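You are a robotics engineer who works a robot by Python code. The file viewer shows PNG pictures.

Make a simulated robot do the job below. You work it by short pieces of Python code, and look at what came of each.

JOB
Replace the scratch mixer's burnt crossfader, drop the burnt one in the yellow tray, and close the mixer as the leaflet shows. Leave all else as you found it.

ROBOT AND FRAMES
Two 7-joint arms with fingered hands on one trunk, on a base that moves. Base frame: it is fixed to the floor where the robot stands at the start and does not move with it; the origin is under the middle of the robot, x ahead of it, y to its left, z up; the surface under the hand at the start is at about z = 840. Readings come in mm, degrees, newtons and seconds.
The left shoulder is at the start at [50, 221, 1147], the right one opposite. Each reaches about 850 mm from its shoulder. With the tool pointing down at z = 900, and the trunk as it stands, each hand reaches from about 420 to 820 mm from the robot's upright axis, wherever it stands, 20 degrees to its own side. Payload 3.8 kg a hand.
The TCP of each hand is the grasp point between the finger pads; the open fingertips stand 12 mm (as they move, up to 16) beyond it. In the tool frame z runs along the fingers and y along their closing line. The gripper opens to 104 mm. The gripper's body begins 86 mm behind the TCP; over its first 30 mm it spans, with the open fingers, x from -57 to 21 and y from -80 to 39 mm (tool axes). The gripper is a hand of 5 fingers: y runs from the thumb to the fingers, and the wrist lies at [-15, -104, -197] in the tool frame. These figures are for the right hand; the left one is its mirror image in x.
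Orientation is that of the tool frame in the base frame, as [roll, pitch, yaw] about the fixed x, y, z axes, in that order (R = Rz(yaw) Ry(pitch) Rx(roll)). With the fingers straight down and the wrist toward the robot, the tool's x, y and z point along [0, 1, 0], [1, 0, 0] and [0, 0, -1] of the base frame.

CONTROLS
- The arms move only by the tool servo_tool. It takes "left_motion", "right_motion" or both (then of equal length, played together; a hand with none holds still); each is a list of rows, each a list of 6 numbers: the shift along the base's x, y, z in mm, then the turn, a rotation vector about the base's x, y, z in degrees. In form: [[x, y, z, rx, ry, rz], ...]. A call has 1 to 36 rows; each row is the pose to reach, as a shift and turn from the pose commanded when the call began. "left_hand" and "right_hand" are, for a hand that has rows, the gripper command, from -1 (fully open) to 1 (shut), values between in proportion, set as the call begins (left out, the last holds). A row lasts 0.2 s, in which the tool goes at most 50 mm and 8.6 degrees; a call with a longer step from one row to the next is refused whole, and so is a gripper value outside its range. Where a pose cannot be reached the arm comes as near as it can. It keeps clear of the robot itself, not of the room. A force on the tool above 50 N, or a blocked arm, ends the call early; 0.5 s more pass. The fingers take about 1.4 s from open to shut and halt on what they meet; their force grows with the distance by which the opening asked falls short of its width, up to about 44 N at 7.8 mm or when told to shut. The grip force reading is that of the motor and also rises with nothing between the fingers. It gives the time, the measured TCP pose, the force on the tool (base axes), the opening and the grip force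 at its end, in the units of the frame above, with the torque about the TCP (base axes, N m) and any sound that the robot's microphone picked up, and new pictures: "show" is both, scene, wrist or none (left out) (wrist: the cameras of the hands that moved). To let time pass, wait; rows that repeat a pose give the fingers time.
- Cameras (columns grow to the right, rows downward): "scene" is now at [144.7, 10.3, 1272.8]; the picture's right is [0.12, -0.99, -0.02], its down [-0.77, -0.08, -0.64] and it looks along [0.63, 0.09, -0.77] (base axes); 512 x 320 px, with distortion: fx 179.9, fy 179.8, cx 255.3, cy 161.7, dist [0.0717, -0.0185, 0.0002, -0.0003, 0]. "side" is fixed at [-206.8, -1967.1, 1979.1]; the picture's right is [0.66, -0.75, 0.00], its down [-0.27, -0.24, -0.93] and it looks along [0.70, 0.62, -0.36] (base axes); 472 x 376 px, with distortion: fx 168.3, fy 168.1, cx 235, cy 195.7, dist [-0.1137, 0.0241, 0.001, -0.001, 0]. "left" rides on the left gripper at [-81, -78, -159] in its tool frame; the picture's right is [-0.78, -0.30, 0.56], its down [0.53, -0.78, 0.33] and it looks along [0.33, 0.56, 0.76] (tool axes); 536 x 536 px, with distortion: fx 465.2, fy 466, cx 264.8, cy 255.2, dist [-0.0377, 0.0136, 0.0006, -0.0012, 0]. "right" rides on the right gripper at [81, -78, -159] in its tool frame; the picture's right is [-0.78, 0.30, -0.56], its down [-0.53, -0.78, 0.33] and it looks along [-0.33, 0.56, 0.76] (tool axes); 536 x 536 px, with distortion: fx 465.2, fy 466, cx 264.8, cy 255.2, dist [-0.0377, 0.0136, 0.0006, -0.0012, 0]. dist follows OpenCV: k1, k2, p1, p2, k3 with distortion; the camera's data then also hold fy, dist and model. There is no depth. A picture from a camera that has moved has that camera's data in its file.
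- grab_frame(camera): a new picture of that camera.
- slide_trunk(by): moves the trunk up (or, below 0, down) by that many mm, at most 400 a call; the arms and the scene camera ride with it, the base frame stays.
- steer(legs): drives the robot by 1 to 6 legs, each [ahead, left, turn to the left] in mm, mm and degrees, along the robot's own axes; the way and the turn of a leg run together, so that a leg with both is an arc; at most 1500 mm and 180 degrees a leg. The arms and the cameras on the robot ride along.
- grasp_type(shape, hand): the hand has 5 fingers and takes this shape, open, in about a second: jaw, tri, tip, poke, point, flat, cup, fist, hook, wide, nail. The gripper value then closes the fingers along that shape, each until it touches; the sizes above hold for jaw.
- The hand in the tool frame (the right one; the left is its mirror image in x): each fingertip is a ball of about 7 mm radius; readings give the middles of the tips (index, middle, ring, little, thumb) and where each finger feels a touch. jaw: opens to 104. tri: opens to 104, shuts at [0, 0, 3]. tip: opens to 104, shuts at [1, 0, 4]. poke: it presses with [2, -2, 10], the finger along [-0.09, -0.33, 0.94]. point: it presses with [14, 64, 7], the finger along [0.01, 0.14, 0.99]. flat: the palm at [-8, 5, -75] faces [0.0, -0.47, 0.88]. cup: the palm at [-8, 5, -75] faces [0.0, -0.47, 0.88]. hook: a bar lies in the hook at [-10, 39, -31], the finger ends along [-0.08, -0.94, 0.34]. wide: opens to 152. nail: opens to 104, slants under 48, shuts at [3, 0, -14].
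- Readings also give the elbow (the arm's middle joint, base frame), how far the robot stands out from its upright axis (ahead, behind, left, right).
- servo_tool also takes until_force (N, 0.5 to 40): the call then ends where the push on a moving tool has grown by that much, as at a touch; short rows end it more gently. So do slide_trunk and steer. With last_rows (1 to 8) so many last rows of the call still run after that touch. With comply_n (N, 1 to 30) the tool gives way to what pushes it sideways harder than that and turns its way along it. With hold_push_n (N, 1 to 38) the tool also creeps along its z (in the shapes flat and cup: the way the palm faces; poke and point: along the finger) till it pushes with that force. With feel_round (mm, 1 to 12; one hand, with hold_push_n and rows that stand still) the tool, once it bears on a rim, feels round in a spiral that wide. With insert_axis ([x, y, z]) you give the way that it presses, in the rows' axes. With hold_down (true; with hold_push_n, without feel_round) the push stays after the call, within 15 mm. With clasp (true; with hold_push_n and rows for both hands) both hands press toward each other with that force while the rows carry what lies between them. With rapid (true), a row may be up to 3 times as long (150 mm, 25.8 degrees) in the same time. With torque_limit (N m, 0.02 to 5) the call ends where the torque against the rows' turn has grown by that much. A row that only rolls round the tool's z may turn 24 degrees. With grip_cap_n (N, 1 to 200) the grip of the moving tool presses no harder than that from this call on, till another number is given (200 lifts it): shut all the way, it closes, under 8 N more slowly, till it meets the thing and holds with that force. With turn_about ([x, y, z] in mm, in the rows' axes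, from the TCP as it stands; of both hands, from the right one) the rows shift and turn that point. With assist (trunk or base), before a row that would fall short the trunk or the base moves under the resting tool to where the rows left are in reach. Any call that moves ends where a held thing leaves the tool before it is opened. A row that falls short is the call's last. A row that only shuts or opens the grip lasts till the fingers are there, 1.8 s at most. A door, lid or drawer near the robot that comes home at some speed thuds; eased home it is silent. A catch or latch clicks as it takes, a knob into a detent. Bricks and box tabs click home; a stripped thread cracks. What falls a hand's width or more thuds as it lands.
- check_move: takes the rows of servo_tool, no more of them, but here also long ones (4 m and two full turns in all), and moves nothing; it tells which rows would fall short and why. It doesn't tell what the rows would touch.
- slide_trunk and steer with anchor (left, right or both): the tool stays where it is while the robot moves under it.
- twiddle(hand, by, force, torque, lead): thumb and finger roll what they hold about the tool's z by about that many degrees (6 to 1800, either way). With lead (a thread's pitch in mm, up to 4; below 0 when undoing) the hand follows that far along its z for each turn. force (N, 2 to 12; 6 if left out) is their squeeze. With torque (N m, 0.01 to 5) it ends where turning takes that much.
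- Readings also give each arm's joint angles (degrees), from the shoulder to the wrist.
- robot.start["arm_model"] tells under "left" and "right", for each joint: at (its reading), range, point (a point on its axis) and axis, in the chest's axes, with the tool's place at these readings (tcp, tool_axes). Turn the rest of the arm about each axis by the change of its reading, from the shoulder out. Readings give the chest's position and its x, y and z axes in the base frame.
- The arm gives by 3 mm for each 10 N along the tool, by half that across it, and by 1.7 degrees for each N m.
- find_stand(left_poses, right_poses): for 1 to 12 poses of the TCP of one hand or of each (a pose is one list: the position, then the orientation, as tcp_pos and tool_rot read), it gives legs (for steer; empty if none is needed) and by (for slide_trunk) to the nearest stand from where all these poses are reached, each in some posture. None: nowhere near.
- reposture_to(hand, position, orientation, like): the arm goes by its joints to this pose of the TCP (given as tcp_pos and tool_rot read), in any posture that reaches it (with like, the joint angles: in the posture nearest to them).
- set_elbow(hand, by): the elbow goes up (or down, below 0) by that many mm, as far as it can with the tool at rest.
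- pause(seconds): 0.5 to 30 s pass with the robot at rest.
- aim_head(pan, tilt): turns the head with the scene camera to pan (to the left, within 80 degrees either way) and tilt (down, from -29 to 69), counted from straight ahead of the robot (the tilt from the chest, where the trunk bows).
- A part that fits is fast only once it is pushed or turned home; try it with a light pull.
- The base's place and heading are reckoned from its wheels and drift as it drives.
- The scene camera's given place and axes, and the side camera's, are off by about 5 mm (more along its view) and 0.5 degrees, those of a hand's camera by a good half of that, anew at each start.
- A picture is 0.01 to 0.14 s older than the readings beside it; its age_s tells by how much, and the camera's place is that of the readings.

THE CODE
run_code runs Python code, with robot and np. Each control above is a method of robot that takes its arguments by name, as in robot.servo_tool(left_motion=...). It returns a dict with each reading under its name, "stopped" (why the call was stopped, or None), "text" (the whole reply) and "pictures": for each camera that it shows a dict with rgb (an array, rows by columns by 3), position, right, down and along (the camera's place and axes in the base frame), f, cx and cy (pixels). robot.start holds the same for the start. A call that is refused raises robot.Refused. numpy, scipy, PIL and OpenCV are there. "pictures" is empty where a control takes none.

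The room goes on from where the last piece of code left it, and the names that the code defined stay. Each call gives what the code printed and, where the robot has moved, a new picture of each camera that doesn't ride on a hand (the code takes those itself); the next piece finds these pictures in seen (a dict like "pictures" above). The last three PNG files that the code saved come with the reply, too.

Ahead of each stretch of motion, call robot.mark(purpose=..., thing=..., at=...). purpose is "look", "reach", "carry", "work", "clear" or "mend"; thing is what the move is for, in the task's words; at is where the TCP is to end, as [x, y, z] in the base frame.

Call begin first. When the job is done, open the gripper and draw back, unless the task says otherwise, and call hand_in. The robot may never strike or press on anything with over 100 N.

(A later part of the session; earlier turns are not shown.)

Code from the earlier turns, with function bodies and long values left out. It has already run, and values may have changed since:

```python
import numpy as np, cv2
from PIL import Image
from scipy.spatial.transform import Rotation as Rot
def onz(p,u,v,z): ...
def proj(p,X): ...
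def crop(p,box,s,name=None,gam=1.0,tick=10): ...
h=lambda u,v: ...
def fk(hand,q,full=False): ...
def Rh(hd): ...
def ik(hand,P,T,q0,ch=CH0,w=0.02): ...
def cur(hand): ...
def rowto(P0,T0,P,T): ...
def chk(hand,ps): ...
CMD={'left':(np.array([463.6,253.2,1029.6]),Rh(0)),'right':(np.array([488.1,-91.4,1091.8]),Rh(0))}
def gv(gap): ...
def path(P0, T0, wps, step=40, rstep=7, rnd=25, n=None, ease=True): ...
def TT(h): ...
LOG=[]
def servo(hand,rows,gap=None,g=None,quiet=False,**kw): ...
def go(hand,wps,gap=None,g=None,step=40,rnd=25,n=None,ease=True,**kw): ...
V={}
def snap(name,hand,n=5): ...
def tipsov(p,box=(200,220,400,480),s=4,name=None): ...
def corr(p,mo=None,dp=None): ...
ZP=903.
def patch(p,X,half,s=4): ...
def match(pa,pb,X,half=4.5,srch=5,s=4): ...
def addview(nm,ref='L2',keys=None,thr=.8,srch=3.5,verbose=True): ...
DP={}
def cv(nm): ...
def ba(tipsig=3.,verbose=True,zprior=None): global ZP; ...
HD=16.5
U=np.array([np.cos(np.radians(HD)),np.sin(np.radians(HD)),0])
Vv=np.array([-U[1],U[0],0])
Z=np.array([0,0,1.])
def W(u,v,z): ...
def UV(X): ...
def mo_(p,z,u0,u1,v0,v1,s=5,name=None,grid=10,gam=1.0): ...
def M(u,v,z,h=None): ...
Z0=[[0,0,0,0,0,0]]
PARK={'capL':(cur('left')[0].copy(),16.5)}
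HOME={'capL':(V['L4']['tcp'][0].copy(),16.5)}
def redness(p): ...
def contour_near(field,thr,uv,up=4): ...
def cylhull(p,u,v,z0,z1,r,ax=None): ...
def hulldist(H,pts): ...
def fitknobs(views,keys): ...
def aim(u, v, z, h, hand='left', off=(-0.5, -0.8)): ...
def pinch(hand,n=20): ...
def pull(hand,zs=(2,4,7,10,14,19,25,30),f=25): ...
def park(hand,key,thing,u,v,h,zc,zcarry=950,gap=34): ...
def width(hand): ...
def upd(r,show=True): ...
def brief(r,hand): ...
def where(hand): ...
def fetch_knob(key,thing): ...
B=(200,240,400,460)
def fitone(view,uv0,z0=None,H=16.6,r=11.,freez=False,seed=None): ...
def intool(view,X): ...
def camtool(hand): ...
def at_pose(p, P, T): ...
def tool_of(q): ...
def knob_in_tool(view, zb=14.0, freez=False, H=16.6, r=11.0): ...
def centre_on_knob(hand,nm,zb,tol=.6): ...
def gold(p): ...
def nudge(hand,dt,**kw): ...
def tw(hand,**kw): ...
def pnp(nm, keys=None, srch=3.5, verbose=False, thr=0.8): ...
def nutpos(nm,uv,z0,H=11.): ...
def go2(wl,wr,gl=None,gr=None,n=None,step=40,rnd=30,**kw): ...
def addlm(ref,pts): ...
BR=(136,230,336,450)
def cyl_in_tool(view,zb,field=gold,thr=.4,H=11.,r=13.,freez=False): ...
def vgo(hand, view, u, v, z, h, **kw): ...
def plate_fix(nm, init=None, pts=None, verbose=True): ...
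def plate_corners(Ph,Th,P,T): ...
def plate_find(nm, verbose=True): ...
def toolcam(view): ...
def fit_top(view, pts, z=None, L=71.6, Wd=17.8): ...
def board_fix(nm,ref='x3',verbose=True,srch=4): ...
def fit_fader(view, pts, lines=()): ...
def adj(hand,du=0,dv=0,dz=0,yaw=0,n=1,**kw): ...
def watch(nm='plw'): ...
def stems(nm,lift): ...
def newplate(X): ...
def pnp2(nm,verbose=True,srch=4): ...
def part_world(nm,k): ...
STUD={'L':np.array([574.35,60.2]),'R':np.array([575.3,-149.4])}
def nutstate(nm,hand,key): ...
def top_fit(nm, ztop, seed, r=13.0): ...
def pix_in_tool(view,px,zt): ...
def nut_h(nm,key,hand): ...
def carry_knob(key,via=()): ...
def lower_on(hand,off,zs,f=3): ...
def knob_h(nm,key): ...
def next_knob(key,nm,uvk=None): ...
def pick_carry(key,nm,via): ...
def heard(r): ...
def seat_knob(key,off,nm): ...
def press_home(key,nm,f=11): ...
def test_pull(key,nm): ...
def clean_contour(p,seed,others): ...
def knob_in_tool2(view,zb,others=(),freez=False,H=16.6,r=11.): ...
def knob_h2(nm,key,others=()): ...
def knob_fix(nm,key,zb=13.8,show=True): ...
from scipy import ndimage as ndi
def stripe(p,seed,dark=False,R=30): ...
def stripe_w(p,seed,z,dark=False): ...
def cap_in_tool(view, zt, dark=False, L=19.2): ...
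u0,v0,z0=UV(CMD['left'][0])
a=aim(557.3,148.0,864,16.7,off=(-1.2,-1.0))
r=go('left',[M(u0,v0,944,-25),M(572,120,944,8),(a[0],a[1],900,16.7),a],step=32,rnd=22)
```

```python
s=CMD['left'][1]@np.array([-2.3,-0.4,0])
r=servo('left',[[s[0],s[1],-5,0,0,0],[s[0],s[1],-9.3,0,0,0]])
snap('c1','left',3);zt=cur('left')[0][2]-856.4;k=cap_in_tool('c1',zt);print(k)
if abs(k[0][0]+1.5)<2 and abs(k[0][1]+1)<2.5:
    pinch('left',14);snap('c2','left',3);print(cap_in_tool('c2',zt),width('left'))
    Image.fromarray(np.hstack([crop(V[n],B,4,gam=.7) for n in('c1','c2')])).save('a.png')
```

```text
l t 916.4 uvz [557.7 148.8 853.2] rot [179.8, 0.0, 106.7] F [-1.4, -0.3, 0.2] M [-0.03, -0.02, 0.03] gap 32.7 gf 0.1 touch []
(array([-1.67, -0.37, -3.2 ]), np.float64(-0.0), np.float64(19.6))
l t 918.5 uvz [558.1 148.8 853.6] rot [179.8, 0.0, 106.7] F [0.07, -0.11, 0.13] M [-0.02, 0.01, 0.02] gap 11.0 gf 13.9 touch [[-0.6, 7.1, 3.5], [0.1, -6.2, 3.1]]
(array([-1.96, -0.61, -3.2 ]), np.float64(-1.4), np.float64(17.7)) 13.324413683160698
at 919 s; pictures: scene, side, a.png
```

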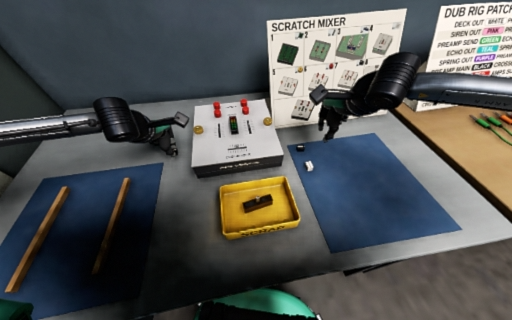

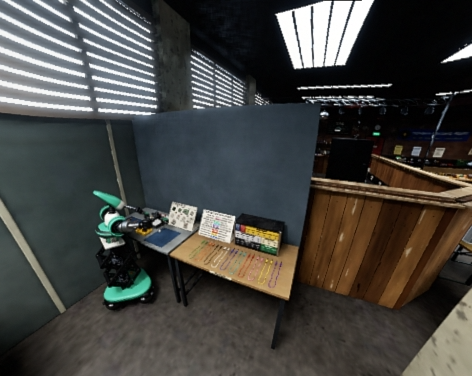

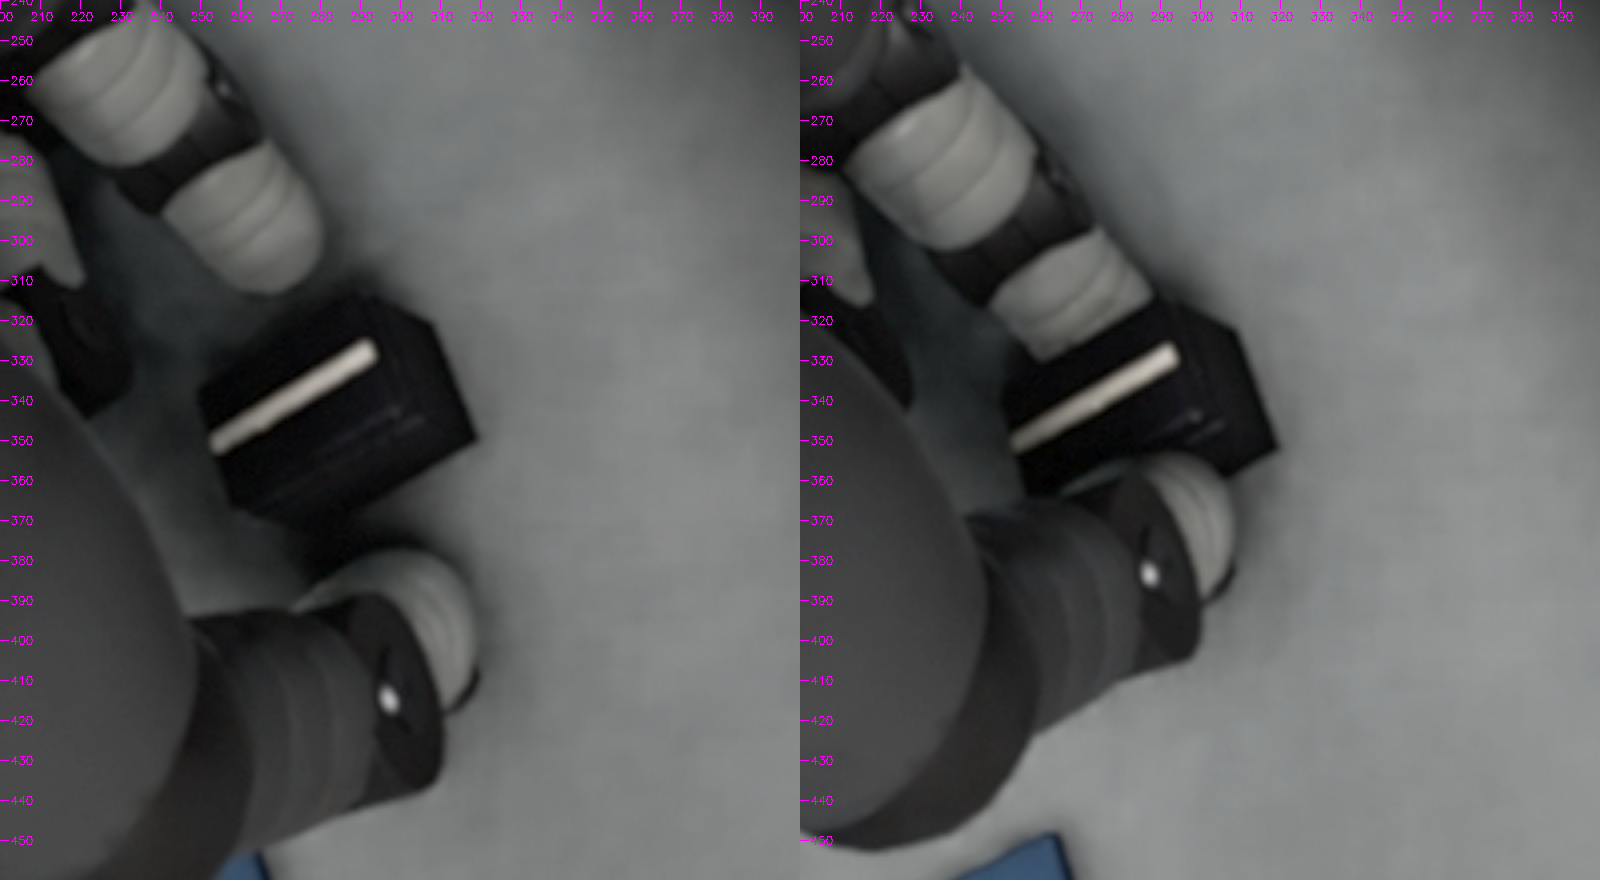

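```python
STEM={'L':np.array([569.2,0.6]),'R':np.array([569.3,-89.3]),'W':np.array([486.2,-44.7])}
u0,v0,_=UV(CMD['left'][0]);a=aim(*STEM['L'],934,16.7,off=(-1.9,-0.6))
robot.mark(purpose='carry',thing='black fader cap',at=list(a[:3]))
go('left',[M(u0,v0,932,16.7),M(560,112,948,16.7),(a[0],a[1],948,16.7),a],step=26,rnd=22)
snap('c3','left',4);pnp2('c3');k=cap_in_tool('c3',-3.0);print(k,part_world('c3',k[0]).round(2))
def stem_ov(nm,key,s=10,R=22):
    p=cv(nm);c=proj(p,W(*STEM[key],910))[0];box=(int(c[0])-R,int(c[1])-R,int(c[0])+R,int(c[1])+R);im=crop(p,box,s,gam=.8)
    hu,hv=(1.5,4) if key=='W' else (4,1.5)
    for z in(915.3,ZP):
        q=proj(p,np.array([W(STEM[key][0]+a*hu,STEM[key][1]+b*hv,z) for a,b in((1,1),(1,-1),(-1,-1),(-1,1))]))
        cv2.polylines(im,[np.round((q-box[:2])*s).astype(np.int32)],True,(0,255,0),1)
    cv2.putText(im,nm+key,(20,2*R*s-10),0,.6,(255,255,0),1);return im
cand=[(n,k) for k in STEM for n in ['k25','k27','k4','k17b','k20','h12','h16','h17','h15','c3','g10'] if n in DP and (25<proj(cv(n),W(*STEM[k],910))[0]).all() and (proj(cv(n),W(*STEM[k],910))[0]<510).all()]
print(cand)
ims=[stem_ov(*c,s=8) for c in cand];ims+=[ims[0]*0]*((-len(ims))%5)
Image.fromarray(np.vstack([np.hstack(ims[i:i+5]) for i in range(0,len(ims),5)])).save('b.png');crop(V['c3'],B,4,'a.png',gam=.7)
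```

```text
l t 921.4 uvz [570.5   3.7 933.6] rot [179.8, 0.0, 106.7] F [-0.1, 0.0, 0.1] M [-0.03, -0.03, 0.01] gap 11.0 gf 14.0 touch [[-1.0, 6.4, 3.8], [-0.7, -7.0, 3.0]]
c3 25 marks med 0.14 tcp [570.1    5.42 933.74] [179.97  -0.15 106.93]
(array([-1.86, -0.46, -3.  ]), np.float64(-1.4), np.float64(17.6)) [569.66   3.55 936.73]
[('k25', 'L'), ('k27', 'L'), ('c3', 'L'), ('g10', 'L'), ('k17b', 'R'), ('k20', 'R'), ('h12', 'R'), ('h16', 'R'), ('h17', 'R'), ('h15', 'R'), ('c3', 'R')]
at 921 s; pictures: scene, side, b.png, a.png
```

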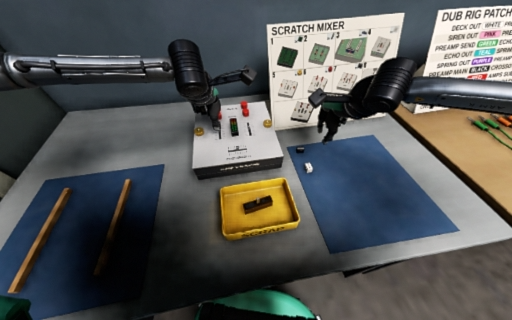

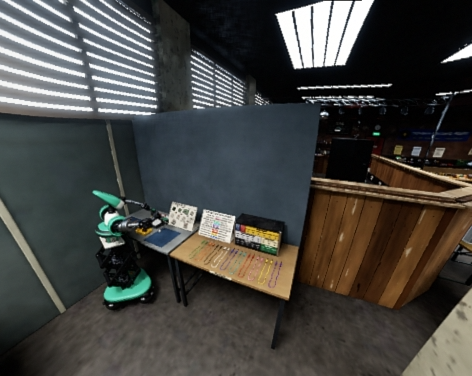

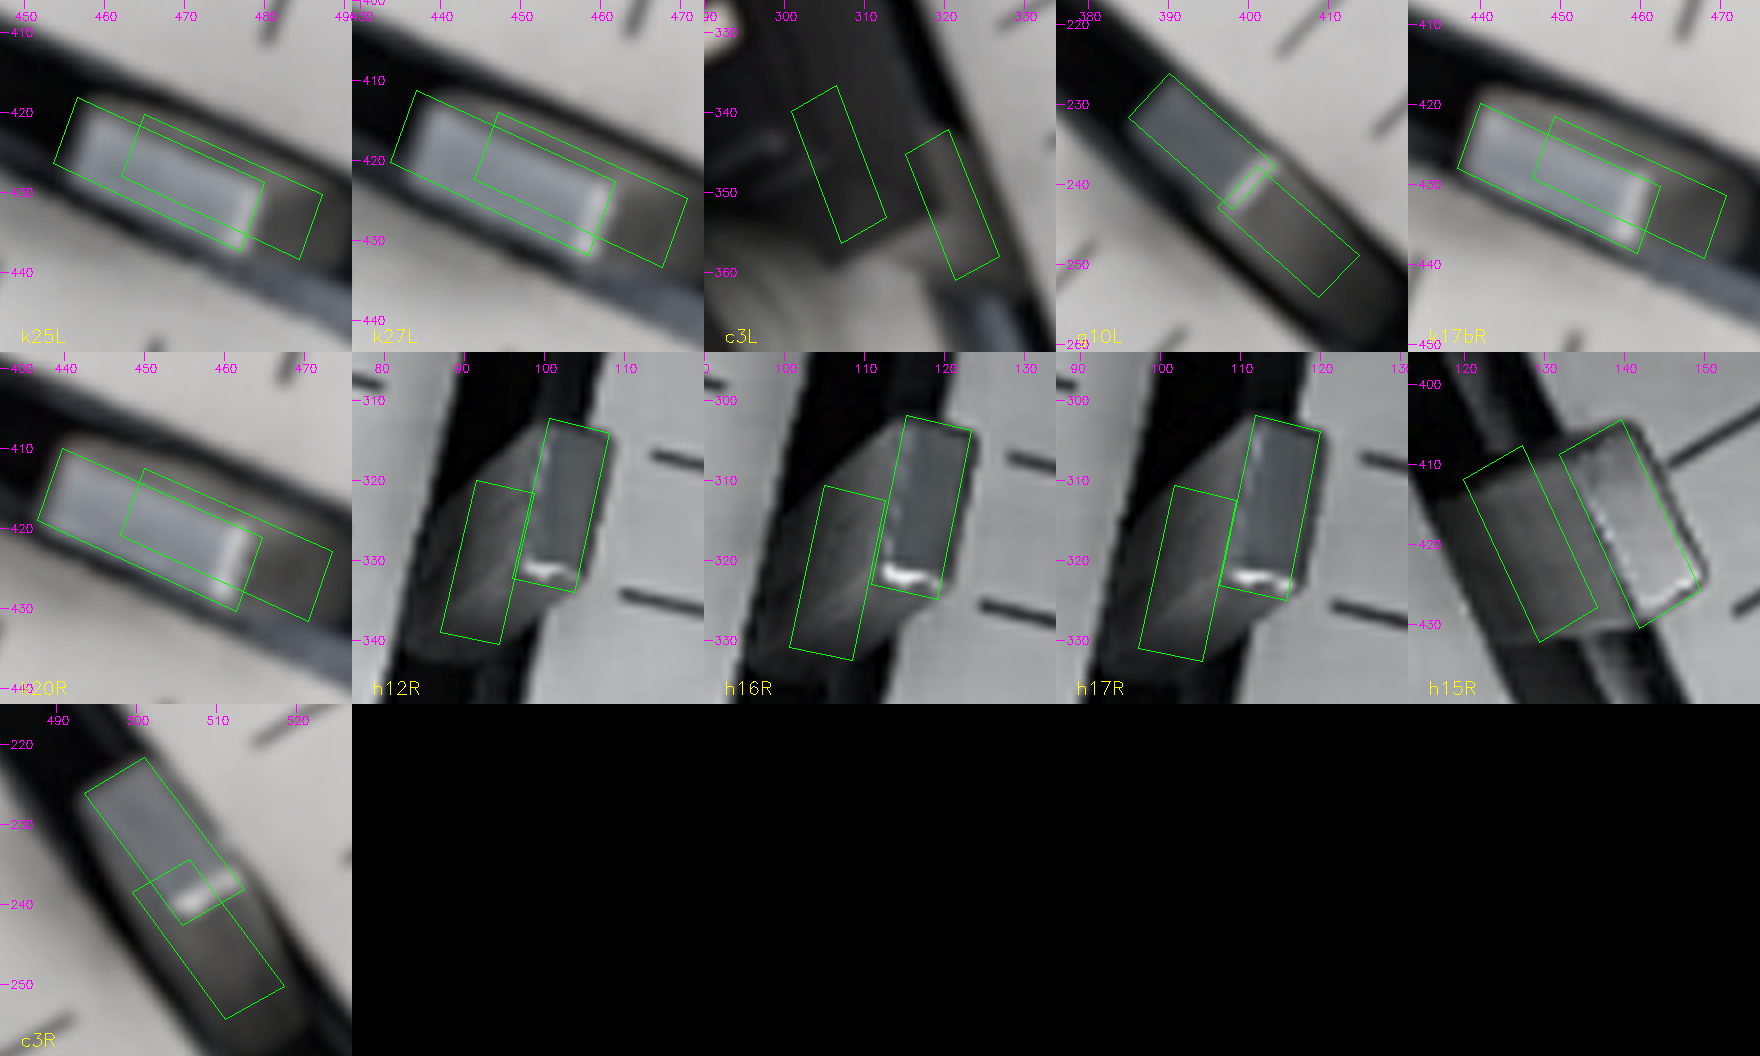

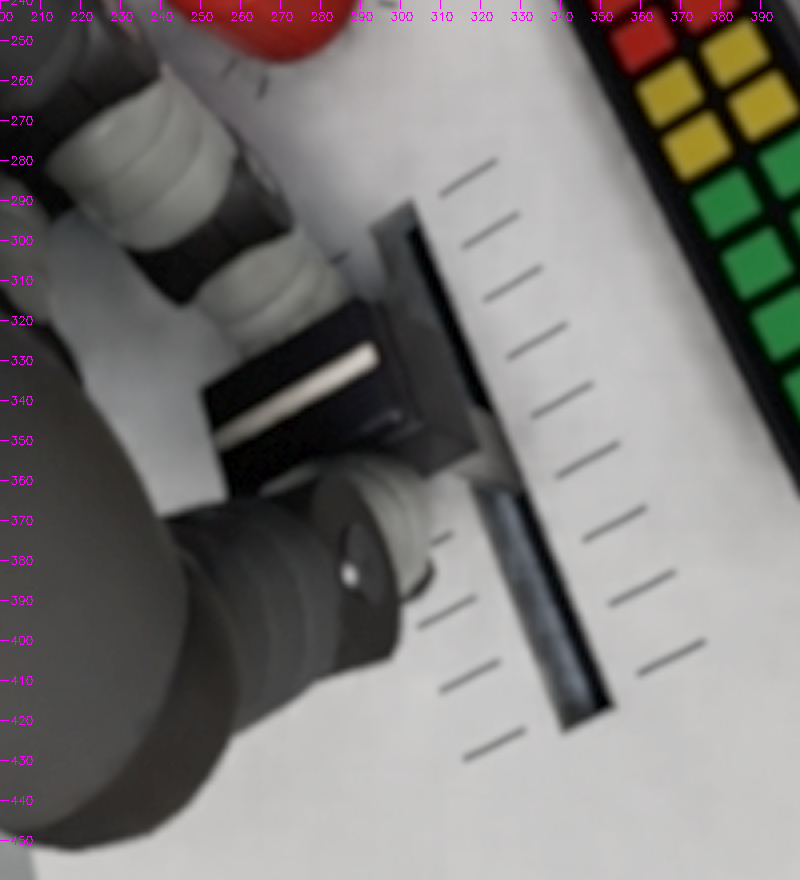

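```python
def cap_fix(nm,hand,key,zt):
    snap(nm,hand,4);P,T=pnp2(nm);k,ang,n=cap_in_tool(nm,zt,key=='W');w=part_world(nm,k)
    yaw=Rot.from_matrix(T).as_euler('xyz',degrees=True)[2]-90-HD+ang
    off=CAPREF[key]-w[:2];print('  cap in tool',k,n,'top',w.round(2),'yaw',round(yaw,1),'off',off.round(2))
    crop(V[nm],B if hand=='left' else BR,4,'a.png',gam=.7);return off,0.3-yaw,w[2]
CAPREF={'L':np.array([569.1,0.35]),'R':np.array([569.45,-89.6]),'W':np.array([486.15,-44.75])}
robot.mark(purpose='carry',thing='black fader cap',at=list(W(569.6,2.3,917)))
adj('left',-0.5,-3.1,-2,1.2,n=2)
off,dy,zt_=cap_fix('c4','left','L',-3.0)
if np.abs(off).max()<1.3:
    r=lower_on('left',off,(0.5,1.5,2.5,3.5,4.5,6,8,10,12,13.5,14.5,15.5,16.5,17.5),3.5);print(heard(r))
    cap_fix('c5','left','L',-3.0)
```

```text
l t 922.4 uvz [570.2   1.7 931.7] rot [179.9, 0.0, 107.7] F [0.0, -0.9, 0.2] M [0.01, 0.0, 0.03] gap 10.8 gf 13.5 touch [[-1.8, 6.8, 4.4], [-1.2, -7.0, 3.1]]
c4 23 marks med 0.12 tcp [569.79   2.33 931.39] [179.96  -0.15 107.79]
  cap in tool [-2.28 -0.5  -3.  ] 16.7 top [569.34   0.03 934.39] yaw 1.6 off [-0.24  0.32]
l t 925.8 uvz [569.7   2.3 916.8] rot [179.9, 0.0, 107.7] F [-0.1, 1.1, 0.5] M [0.0, -0.04, -0.02] gap 10.7 gf 13.9 touch [[-0.4, 7.2, 3.0], [-1.4, -7.4, 3.7]]
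   > stopped in row 14 (left hand): the force on the tool changed by as much as was asked; the commanded pose now lies on the row's line, as far along as the tool got
[]
c5 22 marks med 0.12 tcp [569.15   2.2  917.64] [179.99  -0.15 107.84]
  cap in tool [-2.06 -0.3  -3.  ] 16.1 top [568.9    0.13 920.63] yaw 2.2 off [0.2  0.22]
at 926 s; pictures: scene, side, a.png
```

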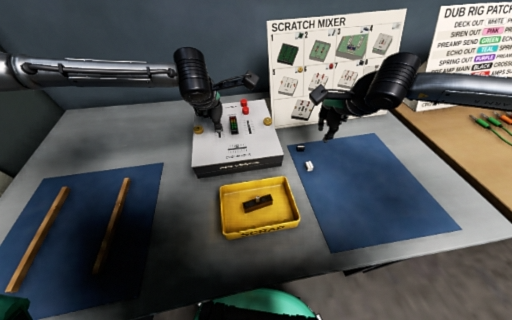

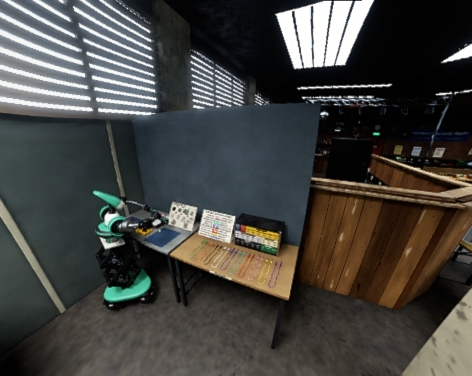

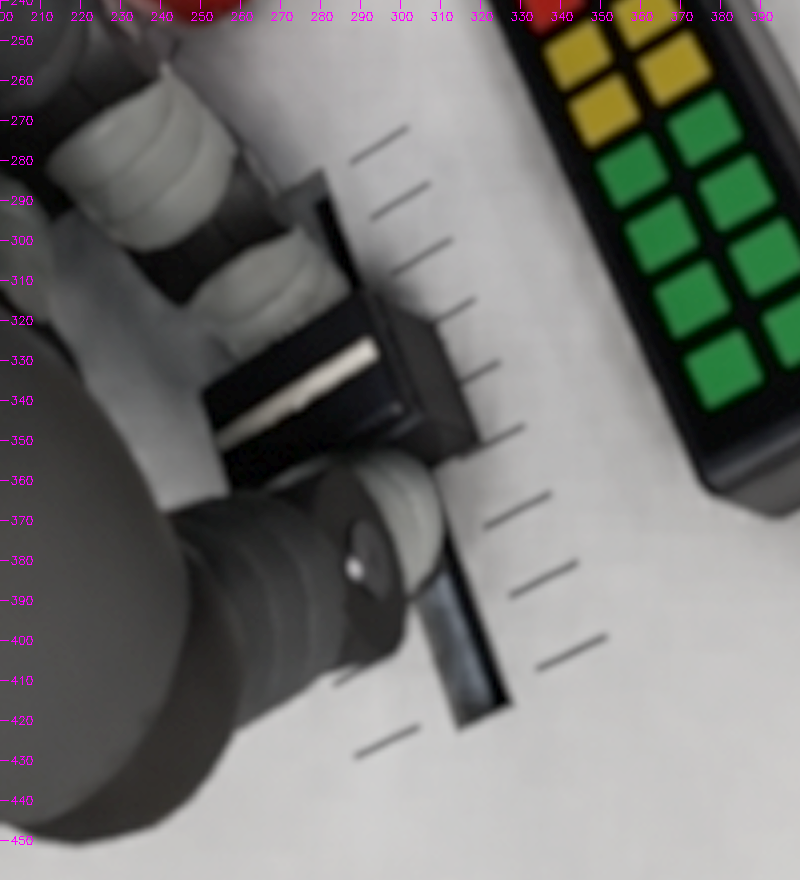

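```python
robot.mark(purpose='work',thing='black fader cap',at=list(cur('left')[0]+[0,0,-1]))
r=servo('left',[[0,0,-z,0,0,-1.2] for z in (1,2,3,4,5,6,7)],until_force=9);print(heard(r))
cap_fix('c6','left','L',-3.0)
for i,L in enumerate(LOG[:8]): print(i,L[0],L[2:4],[l for l in L[-1].split('\n') if 'heard' in l or 'stopped' in l or 'left_wrist_force' in l])
```

```text
l t 927.4 uvz [568.8   0.6 914.3] rot [179.6, 0.0, 106.7] F [0.5, 1.3, 9.2] M [0.03, -0.04, 0.02] gap 11.9 gf 13.7 touch [[-0.5, 7.4, 2.3], [0.6, -7.8, 1.3]]
[]
c6 21 marks med 0.09 tcp [569.5    1.84 915.32] [179.66   0.07 106.79]
  cap in tool [-0.71  0.27 -3.  ] 17.4 top [569.76   1.13 918.32] yaw 0.5 off [-0.66 -0.78]
0 left (0.23076923076923073, {}) ['left_wrist_force: [-0.1, 0.4, -0.3]']
1 left (0.42307692307692313, {}) ['left_wrist_force: [1.5, -0.1, -0.5]']
2 left (1, {'grip_cap_n': 20}) ['left_wrist_force: [0.1, 0.9, 0.7]']
3 left (None, {'until_force': 25}) ['left_wrist_force: [-0.4, 0.4, 0.0]']
4 left (None, {}) ['left_wrist_force: [0.3, -0.1, 0.6]']
5 left (None, {'until_force': 2.5}) ['left_wrist_force: [-0.5, -0.1, 2.2]', "stopped in row 14 (left hand): the force on the tool changed by as much as was asked; the commanded pose now lies on the row's line, as far along as the tool got"]
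6 left (0.34615384615384615, {}) ['left_wrist_force: [-0.8, 0.3, 0.3]']
7 left (None, {}) ['left_wrist_force: [0.4, -0.4, -0.3]']
at 927 s; pictures: scene, side, a.png
```

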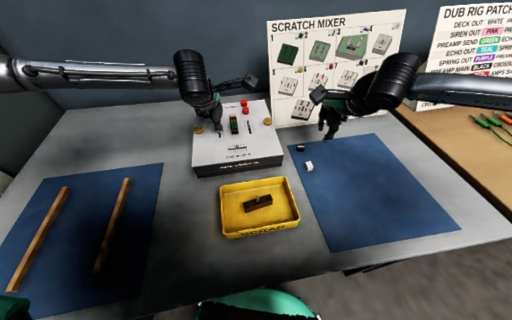

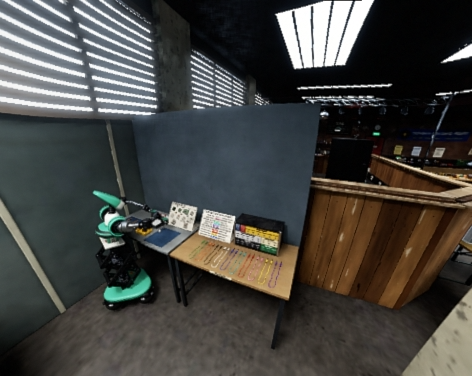

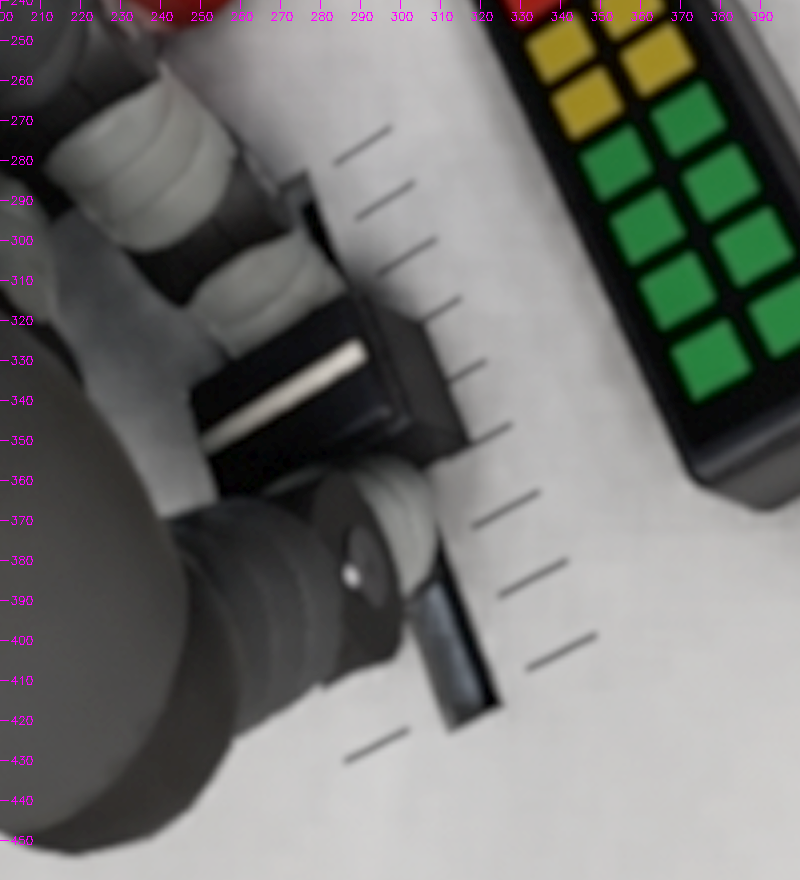

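```python
robot.mark(purpose='clear',thing='black fader cap',at=list(cur('left')[0]+[0,0,3]))
r=servo('left',[[0,0,z,0,0,0] for z in (3,6,7)],gap=30)
snap('c7','left',4);pnp2('c7');print(stripe_w(cv('c7'),proj(cv('c7'),W(*STEM['L'],920.2))[0],920.2),'was',stripe_w(cv('L3'),(273,340),920.2))
snap('c8','right',4);p=cv('c8')
sR=proj(p,W(498,-238.5,858.7))[0];sW=proj(p,W(427.5,-238.6,858.7))[0];print(sR,sW)
print(stripe_w(p,sR,858.7))
Image.fromarray(V['c8']['rgb']).save('b.png');Image.fromarray(np.hstack([crop(V[n],B,4,gam=.7) for n in('L3','c7')])).save('a.png')
print(robot.start['left_tcp_pos'],robot.start['left_tool_rot'],robot.start['right_tcp_pos'],robot.start['right_tool_rot'])
```

```text
l t 928.5 uvz [569.1   2.3 917.8] rot [180.0, 0.0, 106.8] F [0.5, 0.0, -0.1] M [0.01, 0.0, -0.03] gap 26.6 gf 0.1 touch []
c7 22 marks med 0.13 tcp [568.84   2.3  917.13] [179.95  -0.13 106.8 ]
(array([568.53,   0.57]), np.float64(0.8), np.float64(18.85), array([273.7, 338.8])) was (array([569.15,   0.17]), np.float64(0.4), np.float64(19.1), array([273.7, 339.4]))
[112.56957101 297.66603524] [ 50.33644031 449.61704605]
(array([ 498.92, -238.58]), np.float64(-7.5), np.float64(19.83), array([113.2, 295.9]))
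[463.6, 253.2, 1029.6] [-179.9, 0.0, 90.0] [488.1, -91.4, 1091.8] [180.0, 0.1, 90.0]
at 928 s; pictures: scene, side, b.png, a.png
```

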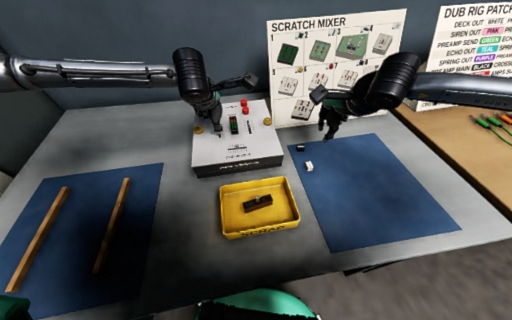

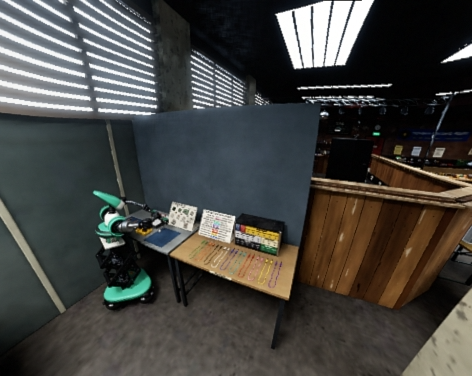

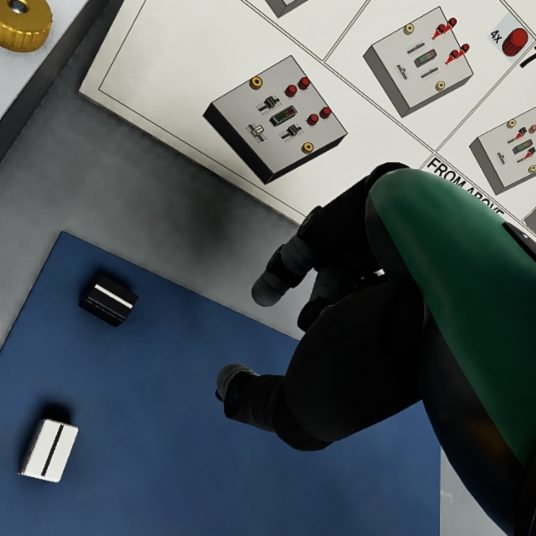

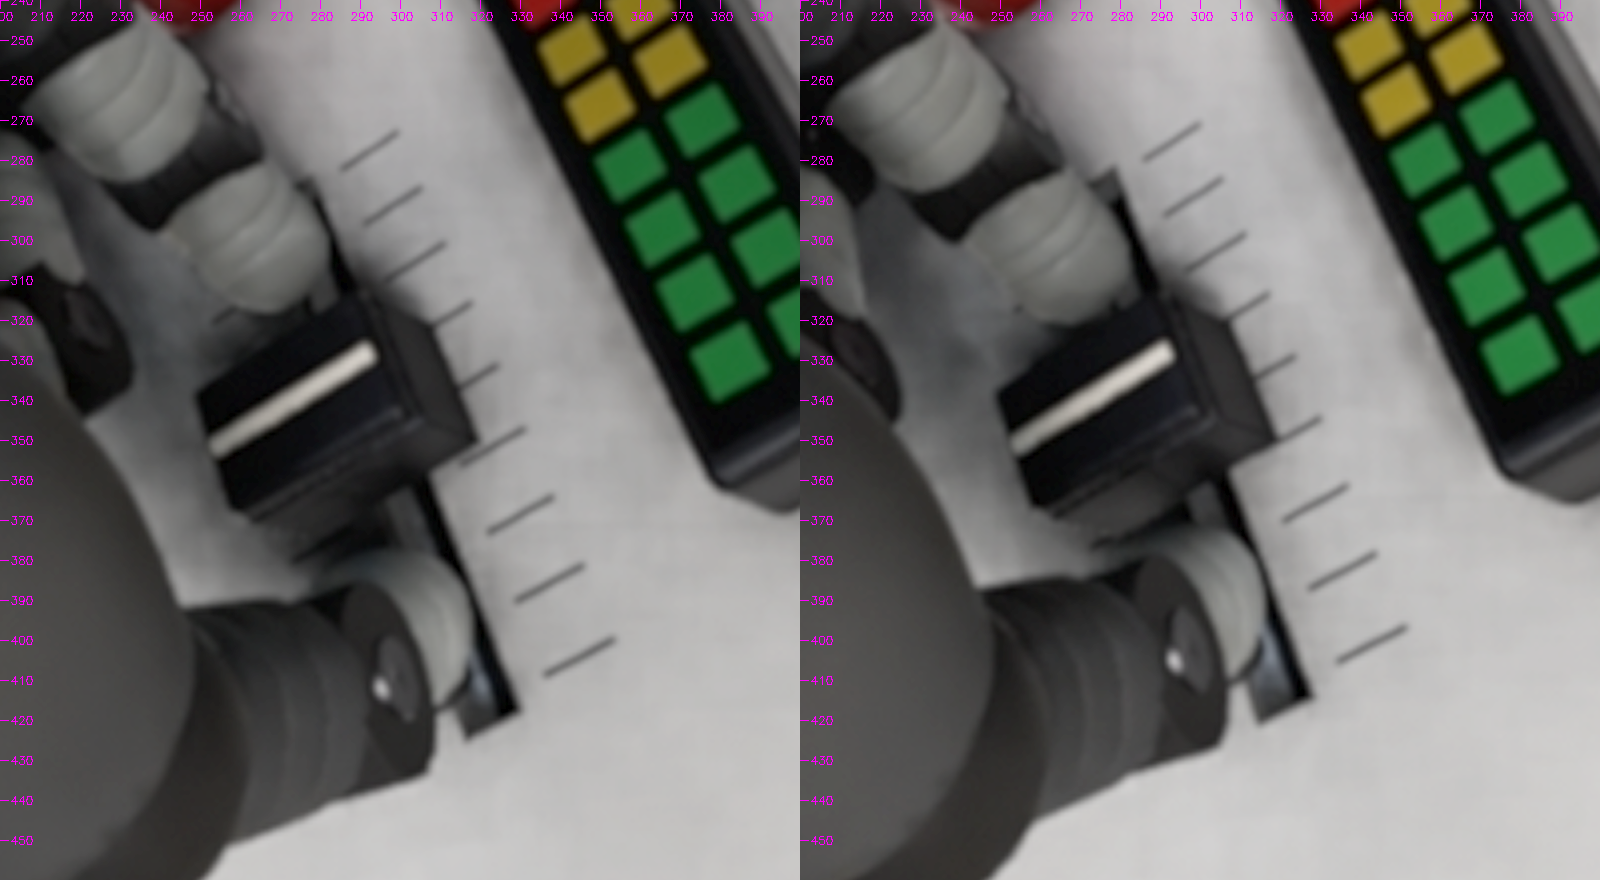

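```python
for L in LOG:
    if L[1]=='tw' and L[0]=='left' and L[2].get('torque'): print(L[2],[l for l in L[3].split('\n') if l.startswith('left_') and 'joint' not in l and 'elbow' not in l or 'strokes' in l or 'heard' in l or 'clock' in l])
def nut_top(nm,key,s=14):
    return mo_(cv(nm),ZP+11.2,STUD[key][0]-16,STUD[key][0]+16,STUD[key][1]-16,STUD[key][1]+16,s=s,grid=100,gam=.8)
for n in ['pre_nutL','n0','g7','g8','g9','g10']: print(n,n in DP,UV(tool_of(cv(n))[0]).round(1),round(nut_h(n,'L','left'),2))
ims=[np.asarray(nut_top(n,'L')) for n in ['n0','g7','g8','g9','g10']]
Image.fromarray(np.hstack(ims)).save('a.png')
```

```text
{'by': 1800, 'force': 8, 'lead': 1.0, 'torque': 0.12} ['clock: 699.4', 'left_tcp_pos: [534.4, 220.8, 917.8]', 'left_tool_rot: [179.9, -0.1, 89.9]', 'left_wrist_force: [0.2, -1.2, 0.4]', 'left_ft_torque: [0.01, 0.03, 0.01]', 'left_finger_gap: 21.4', 'left_finger_force: 0.1', 'left_shape: tip', 'left_fingertips: [[-9.4, 18.0, 5.0], [8.5, -3.1, -51.6], [25.2, -5.7, -59.2], [35.9, -6.7, -64.9], [8.4, -20.8, 3.2]]', 'strokes: 30']
{'by': 720, 'force': 10, 'lead': 0.5, 'torque': 0.12} ['clock: 717.1', 'left_tcp_pos: [535.1, 221.1, 916.3]', 'left_tool_rot: [179.9, -0.1, 89.9]', 'left_wrist_force: [-0.9, -0.2, 0.8]', 'left_mean force: [-0.53, -0.19, 0.2]', 'left_ft_torque: [0.01, 0.03, 0.0]', 'left_finger_gap: 24.7', 'left_finger_force: 0.1', 'left_shape: tip', 'left_fingertips: [[-6.8, 20.4, 3.9], [8.6, -2.7, -50.6], [25.1, -6.4, -59.7], [35.5, -5.8, -65.4], [5.9, -20.1, 2.4]]', 'left_touch: [-, -, -, -, [3.7, -23.8, 13.4]]', 'strokes: 6']
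{'by': 90, 'force': 12, 'torque': 0.2} ['clock: 740.4', 'left_tcp_pos: [526.8, 226.5, 914.0]', 'left_tool_rot: [179.1, -0.4, 91.2]', 'left_wrist_force: [-0.2, 3.9, 1.5]', 'left_ft_torque: [0.03, -0.06, -0.21]', 'left_finger_gap: 40.9', 'left_finger_force: 0.0', 'left_shape: tip', 'left_fingertips: [[-0.1, 27.5, 3.2], [8.1, -4.5, -47.5], [24.9, -7.7, -54.7], [36.1, -8.1, -62.4], [4.4, -29.0, 2.8]]', 'left_touch: [[-3.0, 29.6, 12.1], -, -, -, [0.6, -33.0, 11.8]]', 'strokes: 3']
pre_nutL True [575.   59.5 920.7] 0.05
n0 True [573.8  59.1 916.1] 0.1
g7 True [575.1  60.  918.3] 0.09
g8 True [574.3  60.6 915.5] -0.06
g9 True [568.8  67.8 914.7] 0.24
g10 True [567.8  64.4 926.5] 0.22
at 928 s; pictures: none, as the robot has not moved
```

```python
def nut_view(nm,key,z,s=12,R=15):
    p=cv(nm);g=np.arange(-R,R,1/s);uu,vv=np.meshgrid(STUD[key][0]-g,STUD[key][1]-g,indexing='ij')
    X=uu[...,None]*U+vv[...,None]*Vv+z*Z;q=proj(p,X.reshape(-1,3)).reshape(len(g),len(g),2).astype(np.float32)
    return cv2.remap(np.ascontiguousarray(p['rgb']),q[...,0],q[...,1],cv2.INTER_CUBIC)
def nut_unroll(nm,key,s=12):
    p=cv(nm);a=np.radians(np.arange(130,310,.2));zs=np.arange(ZP+12,ZP-1,-1/s);A,Zz=np.meshgrid(a,zs)
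    X=(STUD[key][0]+13*np.cos(A))[...,None]*U+(STUD[key][1]+13*np.sin(A))[...,None]*Vv+Zz[...,None]*Z
    q=proj(p,X.reshape(-1,3)).reshape(*A.shape,2).astype(np.float32);return cv2.remap(np.ascontiguousarray(p['rgb']),q[...,0],q[...,1],cv2.INTER_CUBIC)
ns=['n0','g7','g8','g9','g10']
Image.fromarray(np.hstack([nut_view(n,'L',ZP+11.2) for n in ns])).save('d.png')
Image.fromarray(np.vstack([nut_unroll(n,'L') for n in ns])).save('e.png')
```

```text
at 928 s; pictures: d.png, e.png
```

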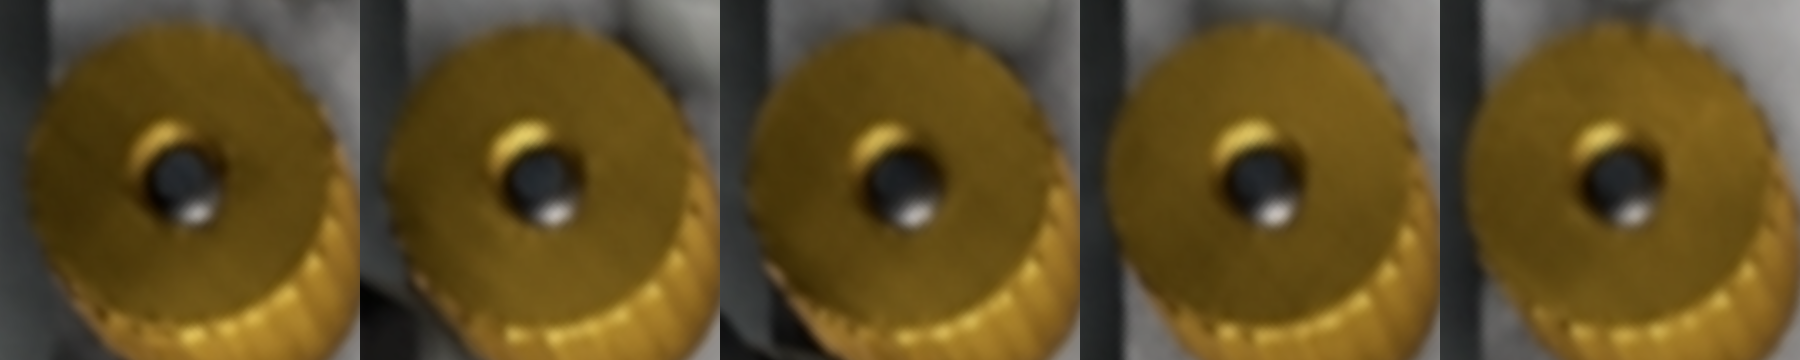

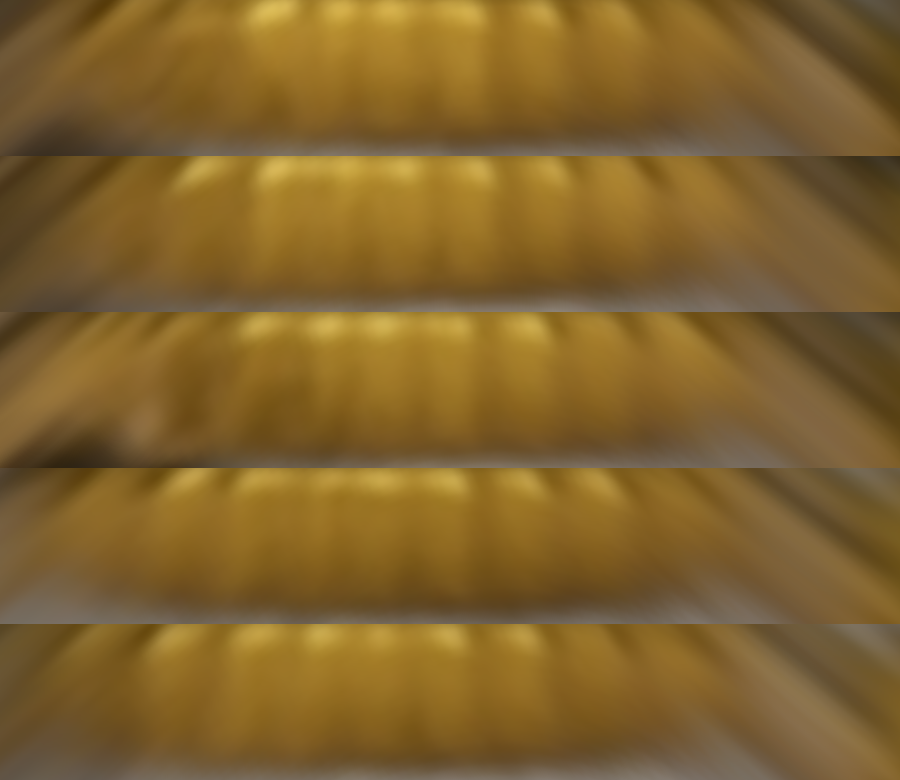

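```python
a=aim(498.6,-238.6,866,9,hand='right',off=(-1.0,-0.8))
robot.mark(purpose='reach',thing='black fader cap',at=[a[0],a[1],856.5])
u0,v0,_=UV(CMD['left'][0])
r=go2([M(u0,v0,955,16.7),(480,250,1010,4),(463,260,1030,0)],[(a[0],a[1],905,9),a],step=30,rnd=22)
snap('c9','right',4);zt=cur('right')[0][2]-858.7;print(cap_in_tool('c9',zt));crop(V['c9'],BR,4,'a.png',gam=.7)
```

```text
l t 931.2 uvz [ 517.2  118.3 1029.8] rot [179.9, -0.2, 90.0] F [-0.1, 0.0, 0.7] M [0.01, -0.05, -0.02] gap 30.8 gf 0.1 touch []
r t 931.2 uvz [ 496.6 -239.8  867.6] rot [180.0, -0.2, 98.7] F [0.6, -0.3, 0.3] M [-0.01, 0.0, 0.01] gap 32.4 gf 0.1 touch []
(array([0.9, 1.1, 8.9]), np.float64(0.5), np.float64(19.6))
at 931 s; pictures: scene, side, a.png
```

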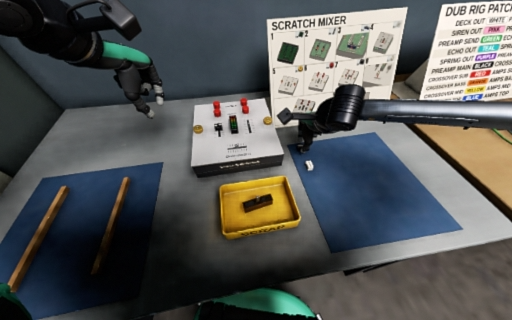

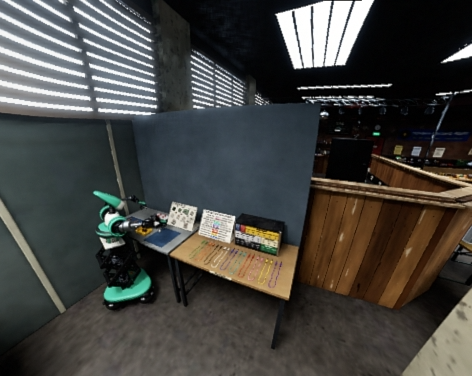

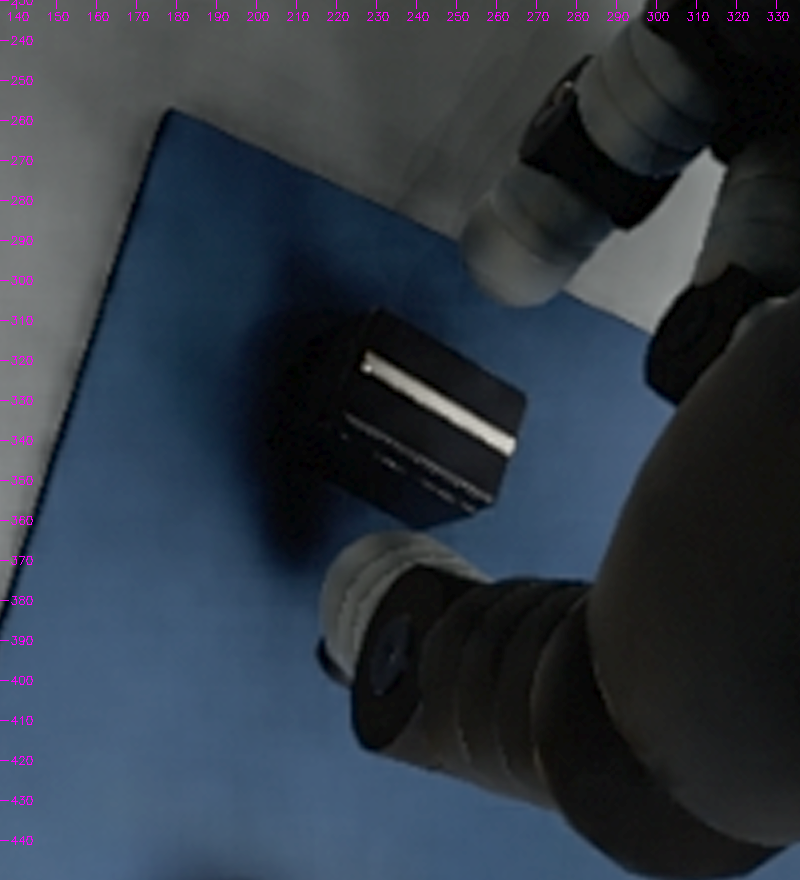

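```python
s=CMD['right'][1]@np.array([0.3,1.4,0])
r=servo('right',[[s[0],s[1],-5.5,0,0,0],[s[0],s[1],-10.3,0,0,0]])
snap('c10','right',3);zt=cur('right')[0][2]-858.7;k=cap_in_tool('c10',zt);print(k)
if abs(k[0][0]-.8)<2 and abs(k[0][1]+.6)<2.5:
    pinch('right',14);snap('c11','right',3);print(cap_in_tool('c11',zt),width('right'))
    Image.fromarray(np.hstack([crop(V[n],BR,4,gam=.7) for n in('c10','c11')])).save('a.png')
```

```text
r t 931.9 uvz [ 500.1 -240.2  856. ] rot [180.0, -0.2, 98.9] F [0.6, 0.2, -0.1] M [-0.02, 0.02, 0.01] gap 32.4 gf 0.1 touch []
(array([ 0.71, -0.47, -2.7 ]), np.float64(0.2), np.float64(19.3))
r t 933.4 uvz [ 500.2 -240.2  855.8] rot [179.9, -0.3, 98.8] F [0.0, -0.18, 0.09] M [0.02, -0.02, -0.02] gap 9.1 gf 13.9 touch [[2.4, 6.3, 3.1], [1.8, -8.6, 3.0]]
(array([ 0.66, -2.18, -2.7 ]), np.float64(4.6), np.float64(19.8)) 14.912410938543772
at 933 s; pictures: scene, side, a.png
```

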